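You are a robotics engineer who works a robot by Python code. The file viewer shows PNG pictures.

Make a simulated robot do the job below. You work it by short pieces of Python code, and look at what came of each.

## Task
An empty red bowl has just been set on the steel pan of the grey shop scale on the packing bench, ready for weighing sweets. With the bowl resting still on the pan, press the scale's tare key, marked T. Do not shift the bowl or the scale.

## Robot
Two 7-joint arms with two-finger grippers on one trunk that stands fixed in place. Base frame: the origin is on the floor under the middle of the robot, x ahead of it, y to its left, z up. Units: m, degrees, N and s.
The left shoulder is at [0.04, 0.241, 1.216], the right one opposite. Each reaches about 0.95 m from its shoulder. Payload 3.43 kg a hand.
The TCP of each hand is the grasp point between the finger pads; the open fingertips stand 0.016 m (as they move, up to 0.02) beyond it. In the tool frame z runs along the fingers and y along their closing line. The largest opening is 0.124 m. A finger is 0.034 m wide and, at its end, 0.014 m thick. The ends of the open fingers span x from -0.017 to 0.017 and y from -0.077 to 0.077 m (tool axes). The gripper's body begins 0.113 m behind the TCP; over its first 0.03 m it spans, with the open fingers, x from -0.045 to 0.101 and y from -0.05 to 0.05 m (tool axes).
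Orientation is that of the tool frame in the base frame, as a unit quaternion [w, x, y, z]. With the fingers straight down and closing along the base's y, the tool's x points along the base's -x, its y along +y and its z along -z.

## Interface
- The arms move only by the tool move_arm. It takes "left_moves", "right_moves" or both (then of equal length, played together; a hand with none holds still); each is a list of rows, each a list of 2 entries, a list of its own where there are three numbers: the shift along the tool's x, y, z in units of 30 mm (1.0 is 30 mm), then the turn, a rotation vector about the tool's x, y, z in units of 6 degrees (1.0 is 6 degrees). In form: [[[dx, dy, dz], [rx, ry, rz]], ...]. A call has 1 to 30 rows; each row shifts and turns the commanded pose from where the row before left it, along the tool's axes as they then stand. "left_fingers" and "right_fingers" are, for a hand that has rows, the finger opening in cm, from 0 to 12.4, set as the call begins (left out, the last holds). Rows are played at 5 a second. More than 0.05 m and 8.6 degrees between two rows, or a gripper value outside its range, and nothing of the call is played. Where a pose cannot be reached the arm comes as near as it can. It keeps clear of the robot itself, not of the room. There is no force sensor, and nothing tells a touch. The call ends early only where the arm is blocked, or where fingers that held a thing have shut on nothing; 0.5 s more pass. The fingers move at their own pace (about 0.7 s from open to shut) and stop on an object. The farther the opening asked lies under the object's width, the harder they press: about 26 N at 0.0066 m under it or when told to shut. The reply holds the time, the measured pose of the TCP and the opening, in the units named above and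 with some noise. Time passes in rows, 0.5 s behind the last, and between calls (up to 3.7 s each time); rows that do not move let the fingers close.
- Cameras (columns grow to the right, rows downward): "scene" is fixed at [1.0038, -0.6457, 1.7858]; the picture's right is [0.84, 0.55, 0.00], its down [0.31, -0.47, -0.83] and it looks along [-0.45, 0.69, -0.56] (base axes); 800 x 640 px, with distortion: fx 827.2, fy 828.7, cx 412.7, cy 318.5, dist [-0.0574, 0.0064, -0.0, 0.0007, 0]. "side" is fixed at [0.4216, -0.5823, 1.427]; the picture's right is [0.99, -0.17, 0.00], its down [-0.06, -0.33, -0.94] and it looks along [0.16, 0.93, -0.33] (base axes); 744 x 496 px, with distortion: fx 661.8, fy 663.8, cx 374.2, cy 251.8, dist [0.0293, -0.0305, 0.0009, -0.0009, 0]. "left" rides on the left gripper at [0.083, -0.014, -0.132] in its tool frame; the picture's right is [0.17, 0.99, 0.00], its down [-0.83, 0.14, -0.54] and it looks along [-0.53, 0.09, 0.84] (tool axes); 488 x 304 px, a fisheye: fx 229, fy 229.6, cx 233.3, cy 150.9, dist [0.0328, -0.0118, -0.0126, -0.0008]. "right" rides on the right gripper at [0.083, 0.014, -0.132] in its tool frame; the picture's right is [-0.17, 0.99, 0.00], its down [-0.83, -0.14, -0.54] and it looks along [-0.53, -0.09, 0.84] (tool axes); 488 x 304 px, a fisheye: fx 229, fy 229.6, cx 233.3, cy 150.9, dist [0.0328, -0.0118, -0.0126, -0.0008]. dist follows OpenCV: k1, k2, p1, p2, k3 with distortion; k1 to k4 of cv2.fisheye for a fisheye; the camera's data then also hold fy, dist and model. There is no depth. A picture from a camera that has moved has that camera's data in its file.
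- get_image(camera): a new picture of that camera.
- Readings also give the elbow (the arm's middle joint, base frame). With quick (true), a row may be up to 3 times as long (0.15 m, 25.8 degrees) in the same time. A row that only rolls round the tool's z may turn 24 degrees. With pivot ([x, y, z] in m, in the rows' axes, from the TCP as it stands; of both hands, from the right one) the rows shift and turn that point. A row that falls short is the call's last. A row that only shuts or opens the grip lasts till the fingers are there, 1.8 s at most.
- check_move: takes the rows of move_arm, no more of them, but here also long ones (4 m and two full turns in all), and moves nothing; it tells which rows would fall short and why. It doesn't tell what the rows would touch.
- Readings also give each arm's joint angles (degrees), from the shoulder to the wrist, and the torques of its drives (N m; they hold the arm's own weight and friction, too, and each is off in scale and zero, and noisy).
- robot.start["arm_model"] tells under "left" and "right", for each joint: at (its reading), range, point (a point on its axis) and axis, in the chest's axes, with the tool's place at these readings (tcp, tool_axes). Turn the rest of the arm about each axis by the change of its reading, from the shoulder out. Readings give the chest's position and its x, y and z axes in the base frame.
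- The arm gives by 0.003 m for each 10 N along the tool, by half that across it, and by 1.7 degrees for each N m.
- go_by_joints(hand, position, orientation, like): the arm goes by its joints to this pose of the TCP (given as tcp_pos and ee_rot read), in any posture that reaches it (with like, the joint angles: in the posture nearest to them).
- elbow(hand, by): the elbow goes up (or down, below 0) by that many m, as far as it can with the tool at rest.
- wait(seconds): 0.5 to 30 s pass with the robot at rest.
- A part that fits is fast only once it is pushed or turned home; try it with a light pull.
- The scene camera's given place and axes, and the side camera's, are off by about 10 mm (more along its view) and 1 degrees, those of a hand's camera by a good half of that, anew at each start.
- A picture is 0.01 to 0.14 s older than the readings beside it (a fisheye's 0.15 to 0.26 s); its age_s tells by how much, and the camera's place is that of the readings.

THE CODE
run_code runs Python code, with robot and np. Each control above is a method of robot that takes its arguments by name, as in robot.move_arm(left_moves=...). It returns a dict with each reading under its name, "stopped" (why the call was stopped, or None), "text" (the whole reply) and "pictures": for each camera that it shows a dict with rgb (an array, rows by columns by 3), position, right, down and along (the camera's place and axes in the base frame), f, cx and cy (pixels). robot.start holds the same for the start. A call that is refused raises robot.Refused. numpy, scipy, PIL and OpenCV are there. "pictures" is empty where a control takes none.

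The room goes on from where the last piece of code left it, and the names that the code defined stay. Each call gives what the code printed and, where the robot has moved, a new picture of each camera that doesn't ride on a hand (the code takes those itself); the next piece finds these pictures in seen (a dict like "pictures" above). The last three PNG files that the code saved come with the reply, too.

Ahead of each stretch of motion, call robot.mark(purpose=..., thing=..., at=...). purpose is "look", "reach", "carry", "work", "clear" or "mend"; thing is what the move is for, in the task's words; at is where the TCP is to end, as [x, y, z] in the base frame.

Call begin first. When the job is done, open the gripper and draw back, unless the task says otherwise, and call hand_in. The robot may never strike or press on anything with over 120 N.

Request:
begin()

```text
The code runs in /workdir/runs/start0.
t: 0.0
left_tcp_pos: [0.3608, 0.2064, 1.1414]
left_ee_rot: [0.001, -0.083, 0.997, 0.001]
left_width: 0.1238
left_joint angles: [-15.2, 146.3, 32.3, 127.7, -62.4, 75.4, -141.2]
left_joint torques: [13.2, 3.79, 5.42, -7.39, 0.0, 0.03, 0.03]
left_elbow: [0.1459, 0.4272, 1.5114]
right_tcp_pos: [0.3259, -0.0943, 1.1781]
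right_ee_rot: [-0.001, -0.084, 0.996, 0.0]
right_width: 0.1241
right_joint angles: [108.8, 32.7, -71.2, 124.1, -107.2, 130.5, -139.1]
right_joint torques: [16.01, 1.44, 9.09, -3.2, -0.36, 0.33, 0.07]
right_elbow: [0.3443, -0.4132, 1.3299]
chest position: [-0.0004, -0.0008, 1.2157]
chest axes: [[1.0, 0.0, 0.0], [0.0, 1.0, 0.0], [0.0, 0.0, 1.0]]
at 0 s; pictures: scene, side
```

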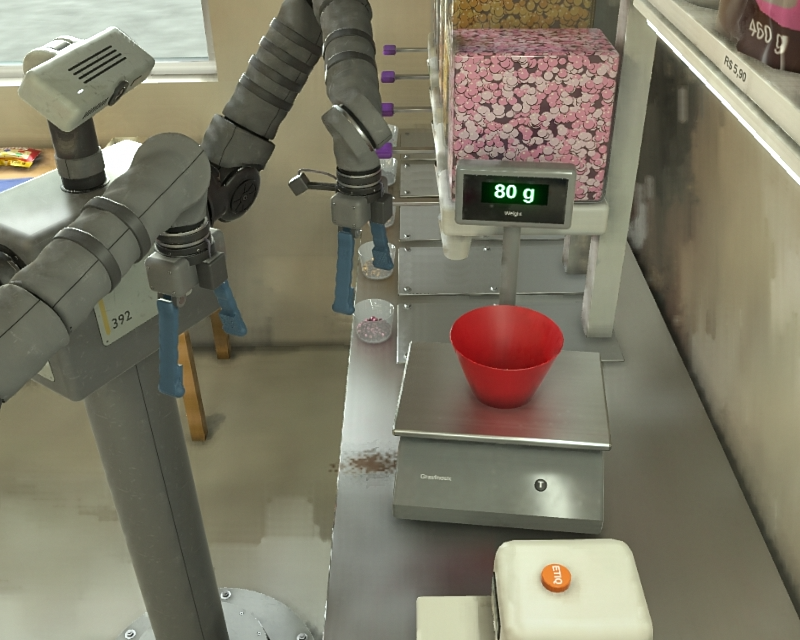

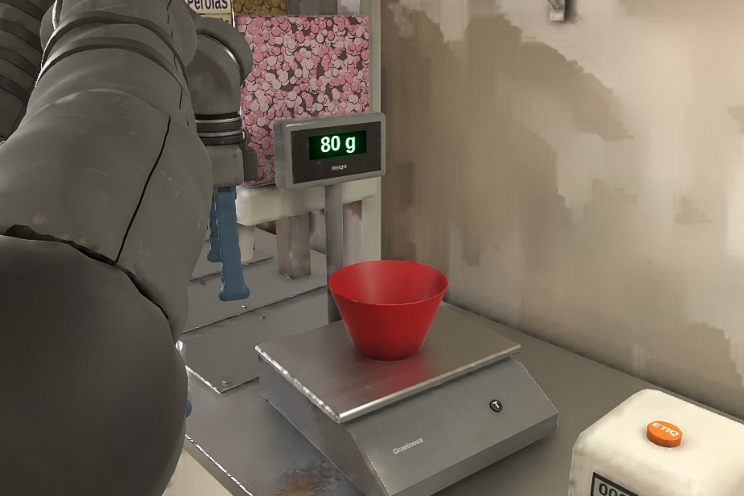

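```python
import cv2
from PIL import Image
print(robot.start.keys())
P=robot.start['pictures']
for k,v in P.items():
    print(k,{a:b for a,b in v.items() if a!='rgb'})
print(robot.start['arm_model'])
def crop(p,box,s,name):
    im=Image.fromarray(p['rgb']).crop(box)
    im=im.resize((im.width*s,im.height*s),Image.BICUBIC); im.save(name)
crop(P['scene'],(380,320,630,550),4,'a.png')
crop(P['side'],(240,290,580,496),3,'b.png')
r=robot.get_image(camera='right')
l=robot.get_image(camera='left')
print(r['text'])
Image.fromarray(np.vstack([r['pictures']['right']['rgb'],l['pictures']['left']['rgb']])).resize((976,1216)).save('c.png')
```

```text
dict_keys(['stopped', 'text', 't', 'left_tcp_pos', 'left_ee_rot', 'left_width', 'left_joint angles', 'left_joint torques', 'left_elbow', 'right_tcp_pos', 'right_ee_rot', 'right_width', 'right_joint angles', 'right_joint torques', 'right_elbow', 'chest position', 'chest axes', 'pictures', 'arm_model'])
scene {'position': array([ 1.0038, -0.6457,  1.7858]), 'right': array([0.8374, 0.5466, 0.    ]), 'down': array([ 0.3056, -0.4682, -0.8291]), 'along': array([-0.4532,  0.6942, -0.5592]), 'f': 827.2, 'cx': 412.7, 'cy': 318.5, 'fy': 828.7, 'dist': array([-0.0574,  0.0064, -0.    ,  0.0007,  0.    ]), 'model': 'radial', 'age_s': 0.092}
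right {'position': array([ 0.2429, -0.094 ,  1.3113]), 'right': array([-0.0018,  1.    , -0.    ]), 'down': array([0.8431, 0.0017, 0.5378]), 'along': array([ 0.5378,  0.0009, -0.8431]), 'f': 229.0, 'cx': 233.3, 'cy': 150.9, 'fy': 229.6, 'dist': array([ 0.0328, -0.0118, -0.0126, -0.0008]), 'model': 'fisheye', 'age_s': 0.184}
left {'position': array([0.2817, 0.1785, 1.2733]), 'right': array([-3.266e-01,  9.451e-01,  5.000e-04]), 'down': array([0.7963, 0.2749, 0.5389]), 'along': array([ 0.5092,  0.1764, -0.8424]), 'f': 229.0, 'cx': 233.3, 'cy': 150.9, 'fy': 229.6, 'dist': array([ 0.0328, -0.0118, -0.0126, -0.0008]), 'model': 'fisheye', 'age_s': 0.16}
side {'position': array([ 0.4216, -0.5823,  1.427 ]), 'right': array([ 0.9861, -0.1661,  0.    ]), 'down': array([-0.0552, -0.3276, -0.9432]), 'along': array([ 0.1567,  0.9301, -0.3322]), 'f': 661.8, 'cx': 374.2, 'cy': 251.8, 'fy': 663.8, 'dist': array([ 0.0293, -0.0305,  0.0009, -0.0009,  0.    ]), 'model': 'radial', 'age_s': 0.074}
{'left': {'at': [-15.19, 146.3, 32.3, 127.67, -62.41, 75.38, -141.22], 'range': [[-66.0, 170.0], [-23.0, 147.0], [-147.0, 147.0], [2.0, 144.0], [-164.0, 164.0], [-164.0, 164.0], [-172.0, 172.0]], 'point': [[0.04, 0.1683, 0.0], [0.04, 0.2412, 0.0], [0.0639, 0.3022, 0.0882], [0.1477, 0.4306, 0.2961], [0.2313, 0.3623, 0.2704], [0.3612, 0.206, 0.171], [0.3612, 0.2059, 0.116]], 'axis': [[0.0, -1.0, 0.0], [0.9651, 0.0, -0.262], [-0.2179, -0.5549, -0.8029], [0.3928, 0.7032, -0.5926], [-0.574, 0.6909, 0.4394], [0.4218, 0.7563, 0.5001], [0.0, 0.0001, 1.0]], 'slides': [False, False, False, False, False, False, False], 'tcp': [0.3612, 0.2059, -0.074], 'tool_axes': [[-0.9859, -0.1673, 0.0], [-0.1673, 0.9859, -0.0001], [0.0, -0.0001, -1.0]]}, 'right': {'at': [108.76, 32.7, -71.18, 124.15, -107.2, 130.5, -139.13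], 'range': [[-66.0, 170.0], [-23.0, 147.0], [-147.0, 147.0], [2.0, 144.0], [-164.0, 164.0], [-164.0, 164.0], [-172.0, 172.0]], 'point': [[0.04, -0.1684, 0.0], [0.04, -0.2413, 0.0], [0.1276, -0.3006, 0.0297], [0.3438, -0.4142, 0.1138], [0.3569, -0.3117, 0.1542], [0.327, -0.094, 0.2078], [0.3269, -0.094, 0.1528]], 'axis': [[0.0, -1.0, 0.0], [0.3215, 0.0, -0.9469], [0.7969, -0.5402, 0.2706], [-0.4693, -0.2714, 0.8403], [-0.1325, 0.9625, 0.2369], [-0.6683, 0.5508, -0.5], [-0.0002, 0.0001, -1.0]], 'slides': [False, False, False, False, False, False, False], 'tcp': [0.3269, -0.094, -0.0372], 'tool_axes': [[-0.9859, -0.1673, 0.0002], [-0.1673, 0.9859, 0.0001], [-0.0002, 0.0001, -1.0]]}}
taken
at 0 s; pictures: a.png, b.png, c.png
```

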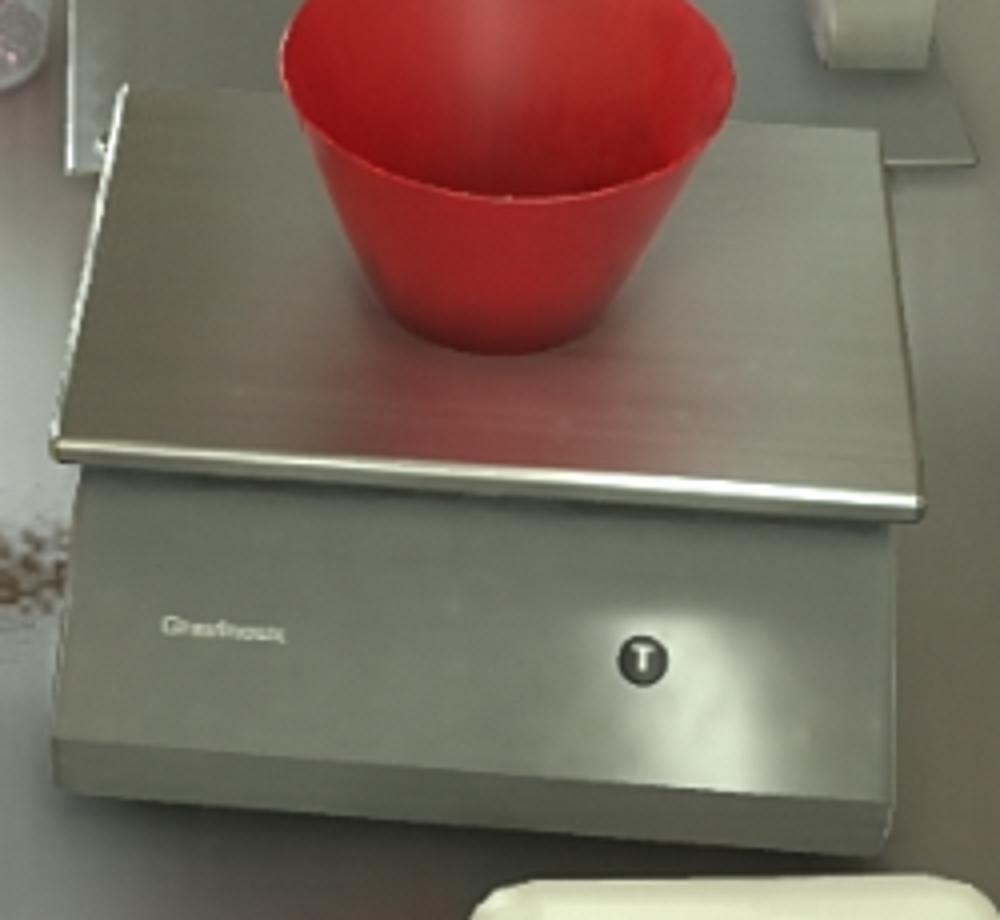

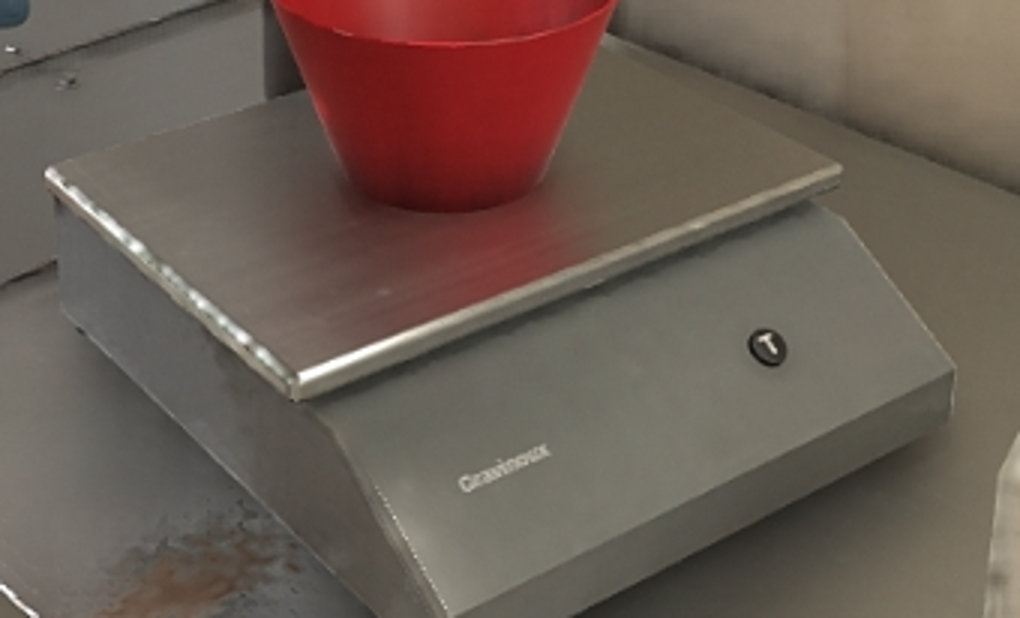

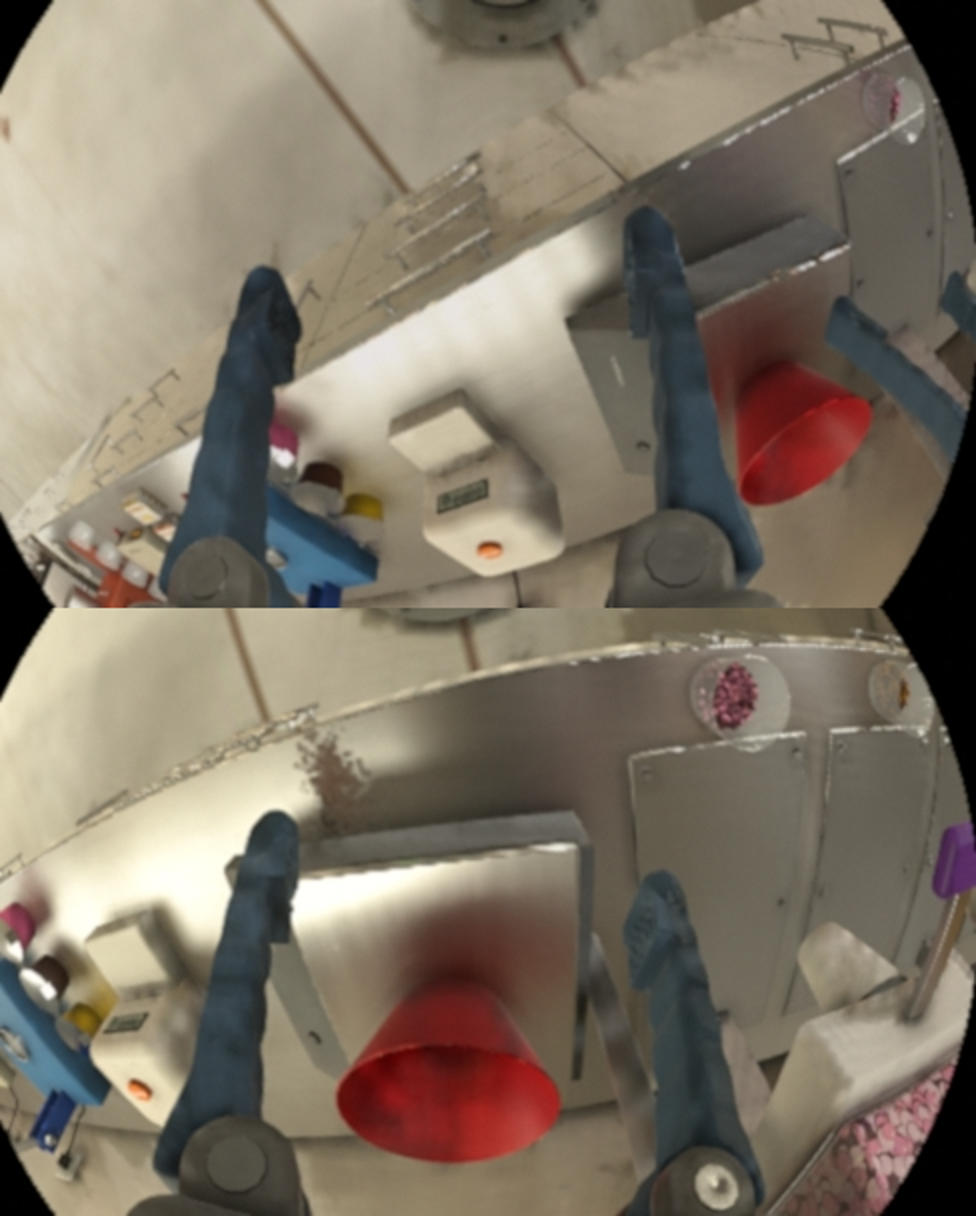

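```python
from scipy.spatial.transform import Rotation as Rot
from scipy.optimize import least_squares
def K(p): return np.array([[p['f'],0,p['cx']],[0,p.get('fy',p['f']),p['cy']],[0,0,1.]])
def Rm(p): return np.array([p['right'],p['down'],p['along']]).T
def ray(p,uv):
    a=np.array([[uv]],float)
    if p['model']=='fisheye': n=cv2.fisheye.undistortPoints(a,K(p),np.array(p['dist'],float))[0,0]
    else: n=cv2.undistortPoints(a,K(p),np.array(p['dist'],float))[0,0]
    d=Rm(p)@np.array([n[0],n[1],1]); return np.array(p['position']),d/np.linalg.norm(d)
def proj(p,X):
    c=(np.atleast_2d(X)-p['position'])@Rm(p)
    if p['model']=='fisheye': return cv2.fisheye.projectPoints(c[None].astype(float),np.zeros(3),np.zeros(3),K(p),np.array(p['dist'],float))[0][0]
    return cv2.projectPoints(c.astype(float),np.zeros(3),np.zeros(3),K(p),np.array(p['dist'],float))[0][:,0]
def tri(obs):
    A=np.zeros((3,3));b=np.zeros(3);rs=[]
    for p,uv in obs:
        o,d=ray(p,uv);M=np.eye(3)-np.outer(d,d);A+=M;b+=M@o;rs.append((o,M))
    X=np.linalg.solve(A,b);return X,[round(float(np.linalg.norm(M@(X-o))),4) for o,M in rs]
sc=lambda u,v:(380+(u+.5)/4-.5,320+(v+.5)/4-.5)
sd=lambda u,v:(240+(u+.5)/3-.5,290+(v+.5)/3-.5)
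pts={'key':(sc(643,659),sd(768,345)),
'panFL':(sc(57,441),sd(296,379)),'panFR':(sc(922,502),sd(841,166)),'panBL':(sc(124,87),sd(50,170)),
'slBL':(sc(54,739),sd(449,614)),'slBR':(sc(889,802),sd(955,369)),'logo':(sc(224,630),sd(504,468)),
'etiq':((556,577),(664,430)),'disp':((514,192),(338,144))}
X={}
for k,(a,b) in pts.items():
    X[k],e=tri([(P['scene'],a),(P['side'],b)]);print(k,X[k].round(4),e)
R0=r['pictures']['right'];L0=l['pictures']['left']
for k in X: print(k,proj(R0,X[k]).round(1),proj(L0,X[k]).round(1))
crop(R0,(200,90,450,300),4,'a.png');crop(L0,(50,90,310,290),4,'b.png')
```

```text
key [0.7038 0.1389 0.9502] [0.003, 0.003]
panFL [0.4912 0.0899 0.9863] [0.0016, 0.0016]
panFR [0.7673 0.2237 0.9892] [0.0036, 0.0036]
panBL [0.3954 0.2808 0.9893] [0.0029, 0.0029]
slBL [0.5391 0.0159 0.9276] [0.001, 0.001]
slBR [0.7959 0.1462 0.9247] [0.0039, 0.0039]
logo [0.5719 0.0749 0.9471] [0.0024, 0.0024]
etiq [ 0.8102 -0.0564  1.0308] [0.002, 0.002]
disp [0.5258 0.3596 1.2603] [0.0037, 0.0037]
key [[321.9 225.5]] [[154.9 218.7]]
panFL [[330.5 169.4]] [[134.5 143. ]]
panFR [[346.8 247.7]] [[183.8 256.1]]
panBL [[421.5 128.7]] [[275.8 126.2]]
slBL [[284.3 171.3]] [[107.9 137.2]]
slBR [[313.9 238.3]] [[156.7 233.2]]
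logo [[309.6 188.1]] [[130.9 165.2]]
etiq [[247.3 276.7]] [[ 70.  244.5]]
disp [[477.4 265.3]] [[315.5 364.5]]
at 0 s; pictures: a.png, b.png
```

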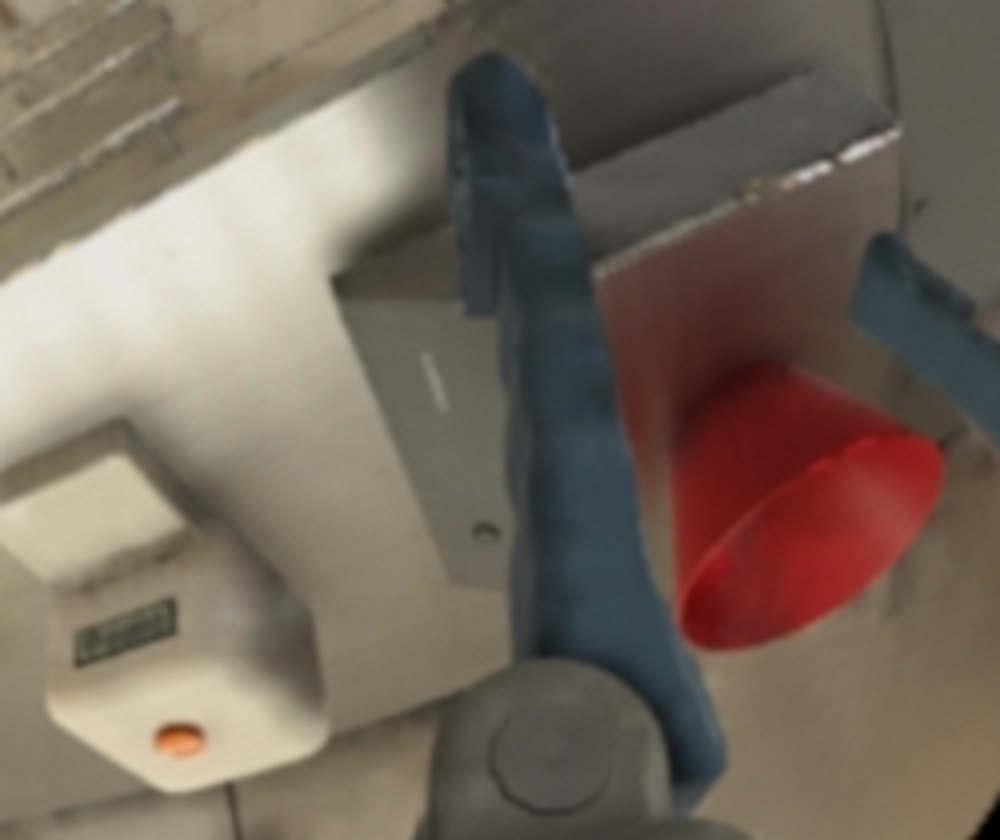

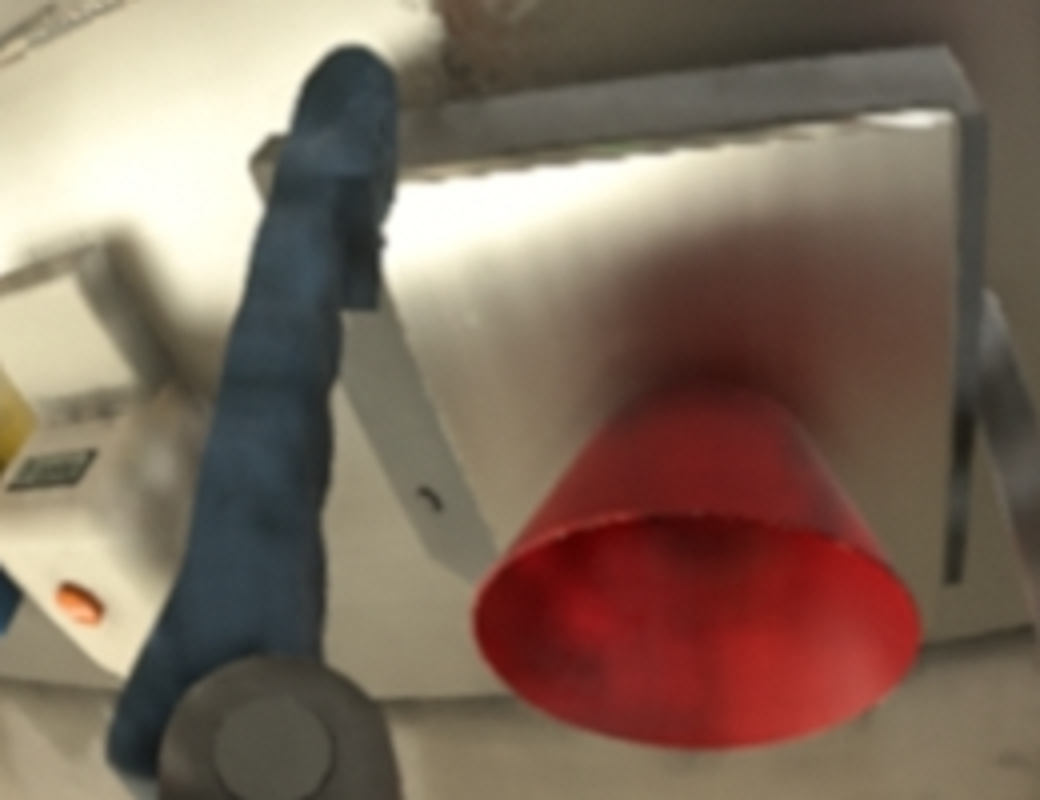

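```python
def avg(cam,n=6):
    ps=[robot.get_image(camera=cam)['pictures'][cam] for _ in range(n)]
    p=dict(ps[-1]);p['rgb']=np.mean([q['rgb'].astype(float) for q in ps],0).round().astype(np.uint8)
    for k in ('position','right','down','along'): p[k]=np.mean([q[k] for q in ps],0)
    return p
S0=avg('scene');D0=avg('side');R0=avg('right');L0=avg('left')
def cr(p,box,s):
    im=Image.fromarray(p['rgb']).crop(box); return im.resize((im.width*s,im.height*s),Image.BICUBIC)
def cat(ims,name):
    W=sum(i.width for i in ims);H=max(i.height for i in ims);o=Image.new('RGB',(W,H));x=0
    for i in ims:o.paste(i,(x,0));x+=i.width
    o.save(name)
cat([cr(S0,(140,270,260,410),5),cr(S0,(320,200,410,330),5),cr(D0,(195,180,265,310),5)],'a.png')
cat([cr(S0,(520,465,560,505),16),cr(D0,(476,386,516,426),16)],'b.png')
cat([cr(D0,(310,390,430,496),6),cr(D0,(470,330,580,450),6)],'c.png')
```

```text
at 0 s; pictures: a.png, b.png, c.png
```

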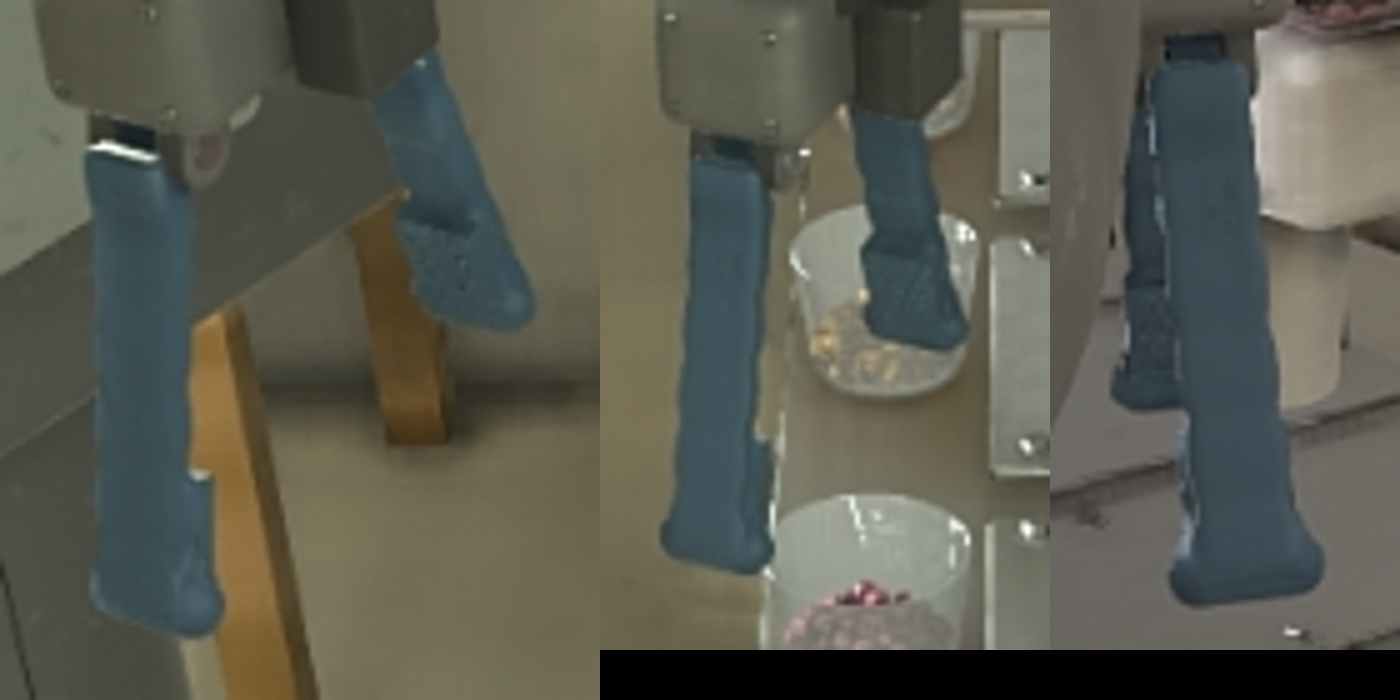

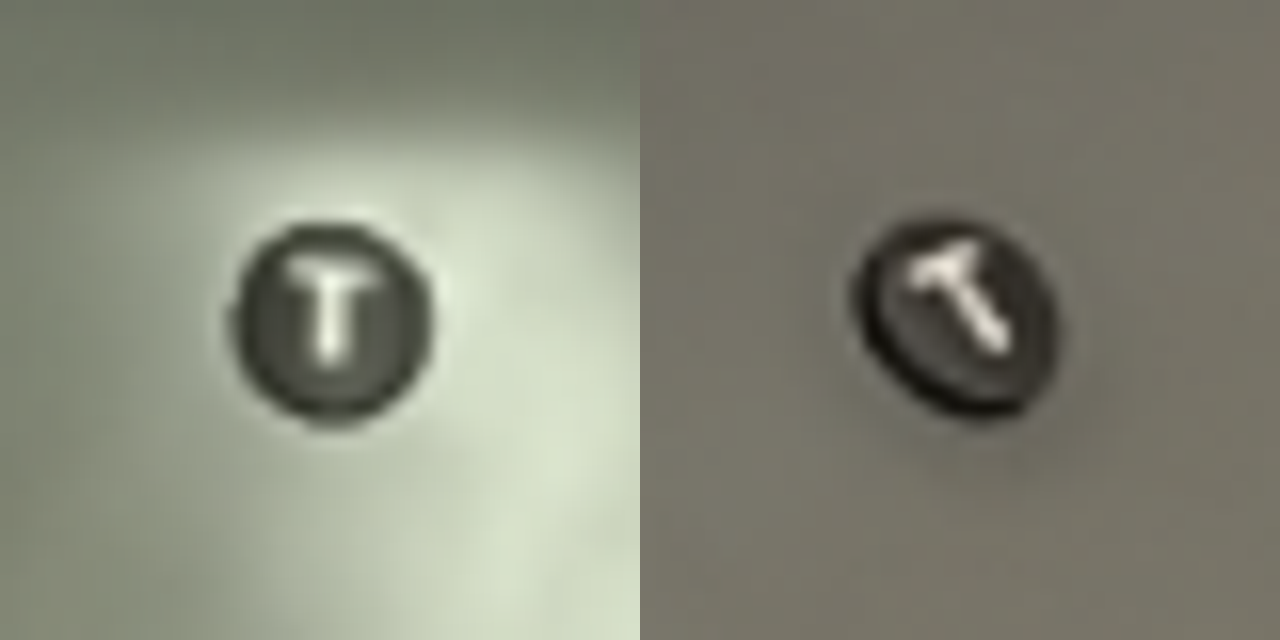

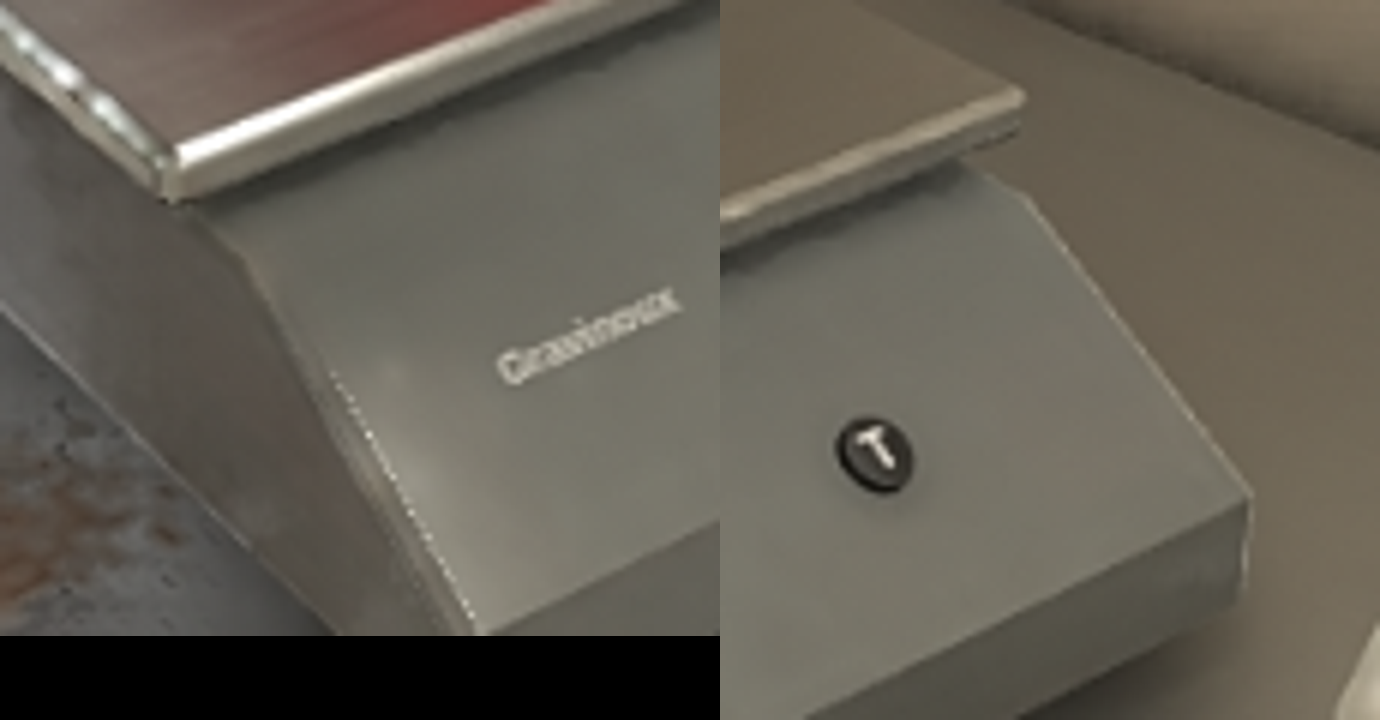

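```python
def q2R(q): return Rot.from_quat([q[1],q[2],q[3],q[0]]).as_matrix()
st=robot.start
am=st['arm_model']
TR=(np.array([0.3265,-0.0943,1.1783]),q2R(st['right_ee_rot']));TL=(np.array([0.361,0.206,1.1415]),q2R(st['left_ee_rot']))
def tp(T,v): return T[0]+T[1]@np.array(v)
def px(u,v,x0,y0,s,off=0): return (x0+(u-off+.5)/s-.5,y0+(v+.5)/s-.5)
known=[('scene',tp(TR,[-.01,-.07,.009]),px(196,610,140,270,5)),('scene',tp(TR,[.01,-.07,.009]),px(116,592,140,270,5)),('scene',tp(TR,[-.01,.07,.009]),px(509,304,140,270,5)),
('scene',tp(TL,[.01,-.07,.009]),px(683,539,320,200,5,600)),('scene',tp(TL,[-.01,-.07,.009]),px(750,551,320,200,5,600)),('scene',tp(TL,[-.01,.07,.009]),px(946,328,320,200,5,600)),
('side',tp(TL,[.01,-.07,.009]),px(1200,577,195,180,5,1050)),('side',tp(TL,[-.01,-.07,.009]),px(1295,566,195,180,5,1050)),('side',tp(TL,[.01,.07,.009]),px(1138,384,195,180,5,1050))]
cams={'scene':S0,'side':D0,'right':R0,'left':L0}
for c,Xk,uv in known: print(c,proj(cams[c],Xk)[0].round(1),np.round(uv,1))
obs={k:[('scene',S0,a),('side',D0,b)] for k,(a,b) in pts.items()}
obs['key']=[('scene',S0,px(332,314,520,465,16)),('side',D0,px(966,303,476,386,16,640)),('right',R0,px(485,535,200,90,4)),('left',L0,px(426,502,50,90,4))]
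obs['etiq']+= [('right',R0,px(180,744,200,90,4)),('left',L0,px(76,606,50,90,4))]
obs['logo']+= [('right',R0,px(435,382,200,90,4))]
obs['panBL']+= [('right',R0,px(897,133,200,90,4)),('left',L0,px(953,118,50,90,4))]
obs['slBL']+= [('right',R0,px(340,298,200,90,4))]
obs['slBR']+= [('right',R0,px(452,584,200,90,4)),('left',L0,px(433,560,50,90,4))]
names=['scene','side','right','left']
def adj(p,d):
    q=dict(p);R=Rm(p);q['position']=p['position']+R@d[:3];R2=R@Rot.from_rotvec(d[3:]).as_matrix()
    q['right'],q['down'],q['along']=R2.T;return q
def BA(obs,known,X0,w={}):
    ks=list(obs)
    def f(z):
        d={n:z[6*i:6*i+6] for i,n in enumerate(names)};res=[]
        for n in names:
            s=1 if n in('scene','side') else .55
            res+=list(d[n]/(s*np.array([.006,.006,.01,.011,.011,.011])))
        for c,Xk,uv,*pp in known: res+=list((proj(adj(pp[0] if pp else cams[c],d[c]),Xk)[0]-uv)/1.2)
        for i,k in enumerate(ks):
            for c,p,uv in obs[k]: res+=list((proj(adj(p,d[c]),z[24+3*i:27+3*i])[0]-uv)/w.get(k,1.0))
        return np.array(res)
    s=least_squares(f,np.r_[np.zeros(24),np.concatenate([X0[k] for k in ks])])
    C=np.linalg.inv(s.jac.T@s.jac)
    print('cost',s.cost,len(s.fun))
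    Xo={k:s.x[24+3*i:27+3*i] for i,k in enumerate(ks)}
    for i,k in enumerate(ks): print(k,Xo[k].round(4),np.sqrt(np.diag(C)[24+3*i:27+3*i]).round(4))
    return {n:s.x[6*i:6*i+6] for i,n in enumerate(names)},Xo
dc,X2=BA(obs,known,X,{'key':.6})
for n in names: print(n,dc[n].round(4))
u=(X2['panFR']-X2['panFL'])+(X2['slBR']-X2['slBL']);u[2]=0;u/=np.linalg.norm(u);bk=np.array([-u[1],u[0],0])
Da=adj(D0,dc['side']);Sa=adj(S0,dc['scene'])
def hit(p,uv,X0,n):
    o,d=ray(p,uv);return o+d*((X0-o)@n)/(d@n)
a=hit(Da,px(1027,197,470,330,6,720),X2['slBR'],u);b=hit(Da,px(1252,495,470,330,6,720),X2['slBR'],u)
print(u,a,b,np.degrees(np.arctan2((a-b)[2],(a-b)@bk)))
a=hit(Da,px(250,255,310,390,6),X2['slBL'],u);b=hit(Da,px(480,632,310,390,6),X2['slBL'],u)
print(a,b,np.degrees(np.arctan2((a-b)[2],(a-b)@bk)))
print('bowl rim',tri([(Sa,(507,337)),(Da,(388,282))]))
```

```text
scene [173.5 389.4] [178.8 391.6]
scene [159.9 385.1] [162.8 388. ]
scene [238.8 327.9] [241.4 330.4]
scene [336.9 304.8] [336.2 307.4]
scene [349.1 307.8] [349.6 309.8]
scene [390.1 262.8] [388.8 265.2]
side [218.7 292.4] [224.6 295. ]
side [236.5 290.1] [243.6 292.8]
side [206.2 253.3] [212.2 256.4]
cost 11.552994638177461 98
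key [0.7021 0.1411 0.9468] [0.0019 0.0025 0.0026]
panFL [0.4859 0.0945 0.9827] [0.0015 0.0031 0.0027]
panFR [0.7672 0.2287 0.9844] [0.0022 0.0041 0.0035]
panBL [0.3872 0.2952 0.9828] [0.0015 0.0032 0.0025]
slBL [0.5333 0.0207 0.9209] [0.0017 0.0024 0.0026]
slBR [0.7953 0.1487 0.9193] [0.0024 0.003  0.0032]
logo [0.568  0.0766 0.9441] [0.0017 0.0026 0.0026]
etiq [ 0.8094 -0.0589  1.0288] [0.0024 0.0025 0.0029]
disp [0.5235 0.3717 1.2608] [0.0018 0.0044 0.0021]
scene [-0.0043  0.0017 -0.0125  0.0024  0.0039  0.0124]
side [-0.0014 -0.0003 -0.0117  0.0035 -0.0046  0.0047]
right [ 0.002   0.0022  0.001  -0.0016  0.0042 -0.0012]
left [-0.0009  0.003   0.0023 -0.0043 -0.0002 -0.0026]
[0.90055098 0.43475042 0.        ] [0.76387467 0.21373346 0.96448224] [0.79557046 0.14807816 0.92027844] 31.229051007052757
[0.50044766 0.08882638 0.96243888] [0.53441814 0.01845924 0.92303509] 26.76114478570166
bowl rim (array([0.57816401, 0.26327528, 1.08227689]), [0.0004, 0.0004])
at 0 s; pictures: none, as the robot has not moved
```

```python
sl=np.radians(29);n=np.array([0,0,1.])*np.cos(sl)-bk*np.sin(sl);s=bk*np.cos(sl)+np.array([0,0,1.])*np.sin(sl)
key=X2['key'].copy()
b=n-np.tan(np.radians(22))*u+np.tan(np.radians(14))*s;b/=np.linalg.norm(b)
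z=-b;x=-u-(-u@z)*z;x/=np.linalg.norm(x);Rg=np.array([x,np.cross(z,x),z]).T
sph=np.array([.010,.007,.0125]);rad=.007
def tcp_for(h,k=None): return (key if k is None else k)+n*(h+rad)-Rg@sph
print(n,Rg,Rg.T@n,tcp_for(.04),tcp_for(0))
def rows(p0,R0_,poses):
    out=[]
    for p,R in poses:
        out.append([list(map(float,R0_.T@(p-p0)/.03)),list(map(float,np.degrees(Rot.from_matrix(R0_.T@R).as_rotvec())/6))]);p0,R0_=p,R
    return out
p0,Ra=TR;p3=tcp_for(.04);p1=p0+(p3-p0)*.33+[0,0,.03];p2=p3+b*.09-(p3-p0)*.1
N=17;rv=Rot.from_matrix(Ra.T@Rg).as_rotvec();poses=[]
for i in range(1,N+1):
    t=i/N;t=t*t*(3-2*t)
    poses.append(((1-t)**3*p0+3*t*(1-t)**2*p1+3*t*t*(1-t)*p2+t**3*p3,Ra@Rot.from_rotvec(rv*t).as_matrix()))
mv=rows(p0,Ra,poses)
print([round(np.linalg.norm(m[0])*.03,3) for m in mv]);print(np.array([p for p,_ in poses]).round(3))
print(robot.check_move(right_moves=rows(p0,Ra,poses+[(tcp_for(-.008),Rg)]))['text'])
```

```text
[ 0.21077118 -0.43659578  0.87461971] [[-0.87949471 -0.41993666  0.22392468]
 [-0.31968944  0.86986545  0.37567639]
 [-0.35254463  0.25881905 -0.89929138]] [-0.35413956 -0.2419219  -0.90335982] [0.72096465 0.11302049 1.00089353] [0.7125338  0.13048432 0.96590874]
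[np.float64(0.005), np.float64(0.013), np.float64(0.021), np.float64(0.028), np.float64(0.035), np.float64(0.041), np.float64(0.044), np.float64(0.046), np.float64(0.047), np.float64(0.045), np.float64(0.041), np.float64(0.036), np.float64(0.03), np.float64(0.024), np.float64(0.018), np.float64(0.011), np.float64(0.004)]
[[ 0.33  -0.092  1.177]
 [ 0.342 -0.086  1.175]
 [ 0.36  -0.077  1.171]
 [ 0.385 -0.065  1.165]
 [ 0.416 -0.05   1.157]
 [ 0.451 -0.033  1.148]
 [ 0.49  -0.014  1.137]
 [ 0.53   0.005  1.123]
 [ 0.57   0.024  1.108]
 [ 0.607  0.043  1.092]
 [ 0.639  0.06   1.074]
 [ 0.667  0.075  1.057]
 [ 0.688  0.088  1.04 ]
 [ 0.703  0.099  1.024]
 [ 0.713  0.107  1.012]
 [ 0.719  0.111  1.004]
 [ 0.721  0.113  1.001]]
right hand would fall short: row 13, 14, 15, 16 (row 13: joint 7 at its end (1 is at the shoulder); short by 0.004 m and 0.0 degrees; another posture of the arm reaches the last pose)
at 0 s; pictures: scene, side
```

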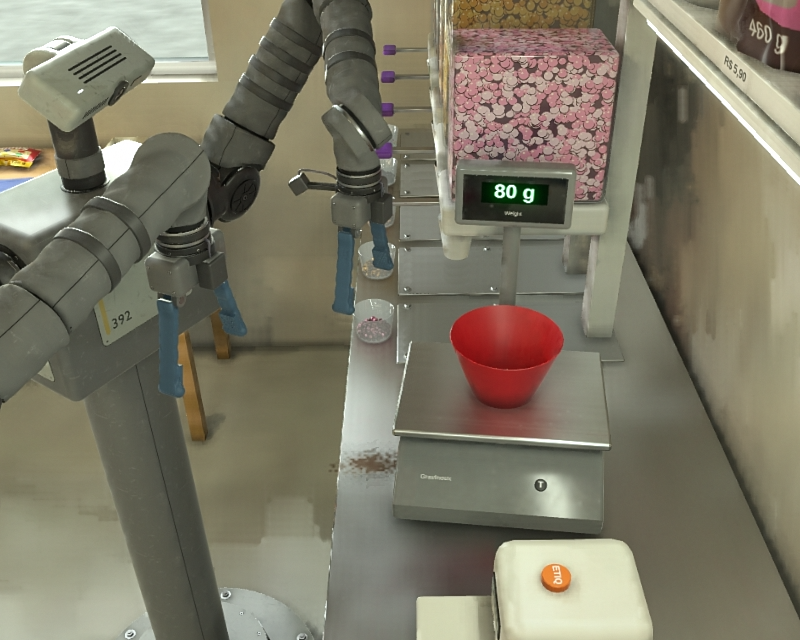

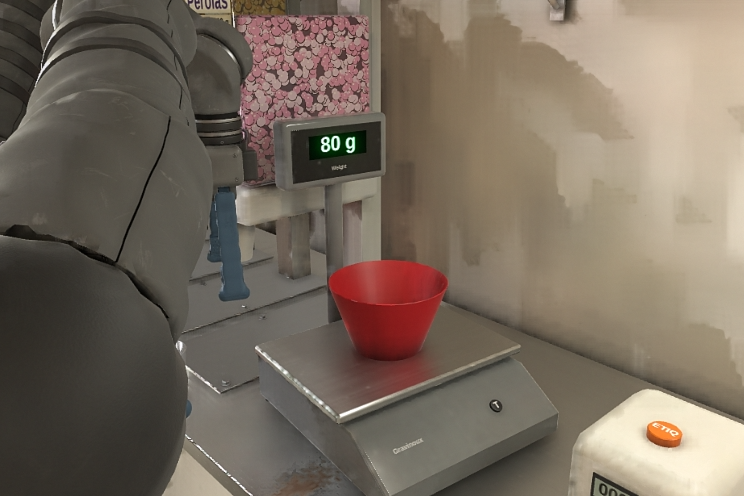

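```python
def mkR(a1,a2,roll):
    b=n-np.tan(np.radians(a1))*u+np.tan(np.radians(a2))*s;b/=np.linalg.norm(b)
    z=-b;x=-u-(-u@z)*z;x/=np.linalg.norm(x)
    return np.array([x,np.cross(z,x),z]).T@Rot.from_rotvec([0,0,np.radians(roll)]).as_matrix()
def plan(h=.04,N=17):
    b=-Rg[:,2];p0,Ra=TR;p3=tcp_for(h);p1=p0+(p3-p0)*.33+[0,0,.03];p2=p3+b*.09-(p3-p0)*.1
    rv=Rot.from_matrix(Ra.T@Rg).as_rotvec();poses=[]
    for i in range(1,N+1):
        t=i/N;t=t*t*(3-2*t)
        poses.append(((1-t)**3*p0+3*t*(1-t)**2*p1+3*t*t*(1-t)*p2+t**3*p3,Ra@Rot.from_rotvec(rv*t).as_matrix()))
    return poses
for a1,a2,roll in [(22,14,10),(22,14,20),(22,20,20),(22,20,30),(25,22,15),(25,22,22)]:
    Rg=mkR(a1,a2,roll);poses=plan()
    w=tcp_for(0)-Rg[:,2]*.245
    print(a1,a2,roll,(Rg.T@n).round(2),np.linalg.norm(w-[.04,-.241,1.216]).round(3),robot.check_move(right_moves=rows(*TR,poses+[(tcp_for(-.008),Rg)]))['text'])
```

```text
22 14 10 [-0.39 -0.18 -0.9 ] 0.677 every row is in reach
22 14 20 [-0.42 -0.11 -0.9 ] 0.676 every row is in reach
22 20 20 [-0.43 -0.21 -0.88] 0.678 every row is in reach
22 20 30 [-0.46 -0.13 -0.88] 0.676 every row is in reach
25 22 15 [-0.45 -0.27 -0.85] 0.668 every row is in reach
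25 22 22 [-0.48 -0.21 -0.85] 0.667 every row is in reach
at 0 s; pictures: scene, side
```

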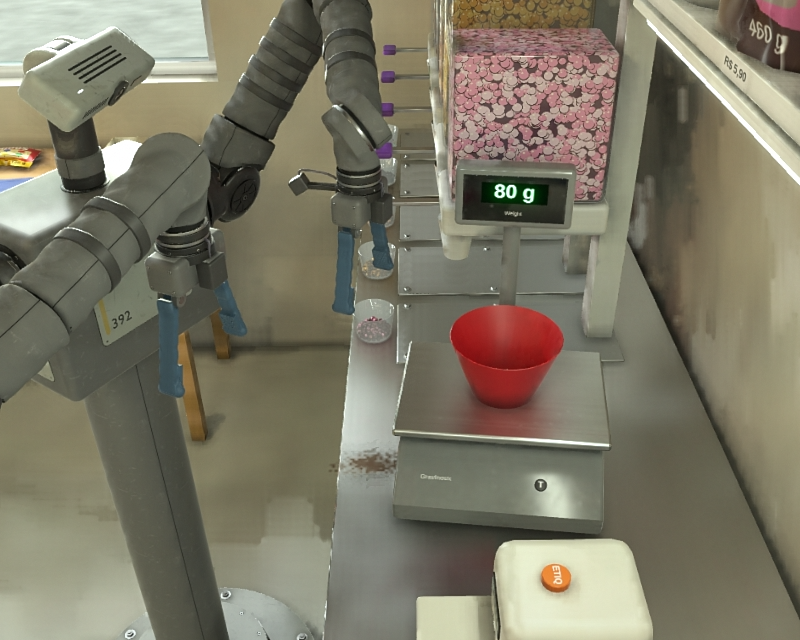

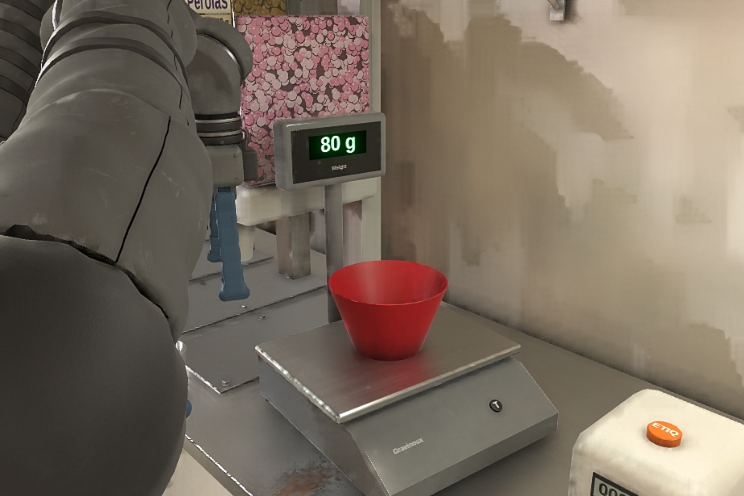

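```python
Rg=mkR(24,18,15);poses=plan(.025,18)
cs=np.array([[x_,y_,z_] for x_ in(-.045,.12) for y_ in(-.05,.05) for z_ in(-.113,-.16)])
allp=np.vstack([p+cs@R.T for p,R in poses+[(tcp_for(-.006),Rg)]])
clr=np.linalg.norm(allp[:,:2]-[.578,.263],axis=1).min()-.08
print('bowl clearance',clr,'lowest',allp[:,2].min())
c=robot.check_move(right_moves=rows(*TR,poses+[(tcp_for(-.008),Rg)]))['text'];print(c)
if 'every row' in c and clr>.035:
    robot.mark(purpose='reach',thing="the scale's tare key T",at=[float(v) for v in poses[-1][0]])
    res=robot.move_arm(right_moves=rows(*TR,poses),right_fingers=0)
    cmd=poses[-1];print(res['text'],res['stopped'],cmd[0],np.degrees(Rot.from_matrix(Rg.T@q2R(res['right_ee_rot'])).as_rotvec()))
    S1=avg('scene');D1=avg('side');R1=avg('right')
    cat([cr(S1,(490,420,590,520),7),cr(D1,(450,340,550,440),7)],'a.png');cr(R1,(0,0,488,304),3).save('b.png')
```

```text
bowl clearance 0.055064903148224834 lowest 1.0097607276251956
every row is in reach
t: 4.1
left_tcp_pos: [0.3608, 0.2065, 1.1414]
left_ee_rot: [0.001, -0.083, 0.997, 0.001]
left_width: 0.1238
left_joint angles: [-15.2, 146.3, 32.3, 127.7, -62.4, 75.4, -141.2]
left_joint torques: [12.76, 4.0, 5.03, -7.76, -0.02, 0.03, 0.01]
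left_elbow: [0.1459, 0.4272, 1.5114]
right_tcp_pos: [0.7155, 0.1185, 0.9889]
right_ee_rot: [0.154, -0.074, 0.973, 0.157]
right_width: 0.0
right_joint angles: [85.3, -3.7, -79.6, 44.8, -123.3, 81.5, -164.6]
right_joint torques: [25.25, 1.9, 8.62, 2.38, -0.43, -0.11, 0.12]
right_elbow: [0.402, -0.1874, 1.1934]
right joints allow a turn about the tool's z of: [350.0, -10.0]
chest position: [-0.0004, -0.0007, 1.2157]
chest axes: [[1.0, 0.0, 0.0], [0.0, 1.0, -0.0001], [0.0, 0.0001, 1.0]] None [0.71618484 0.11741137 0.9873382 ] [-0.0132824  -0.09600021 -0.18048987]
at 4 s; pictures: scene, side, a.png, b.png
```

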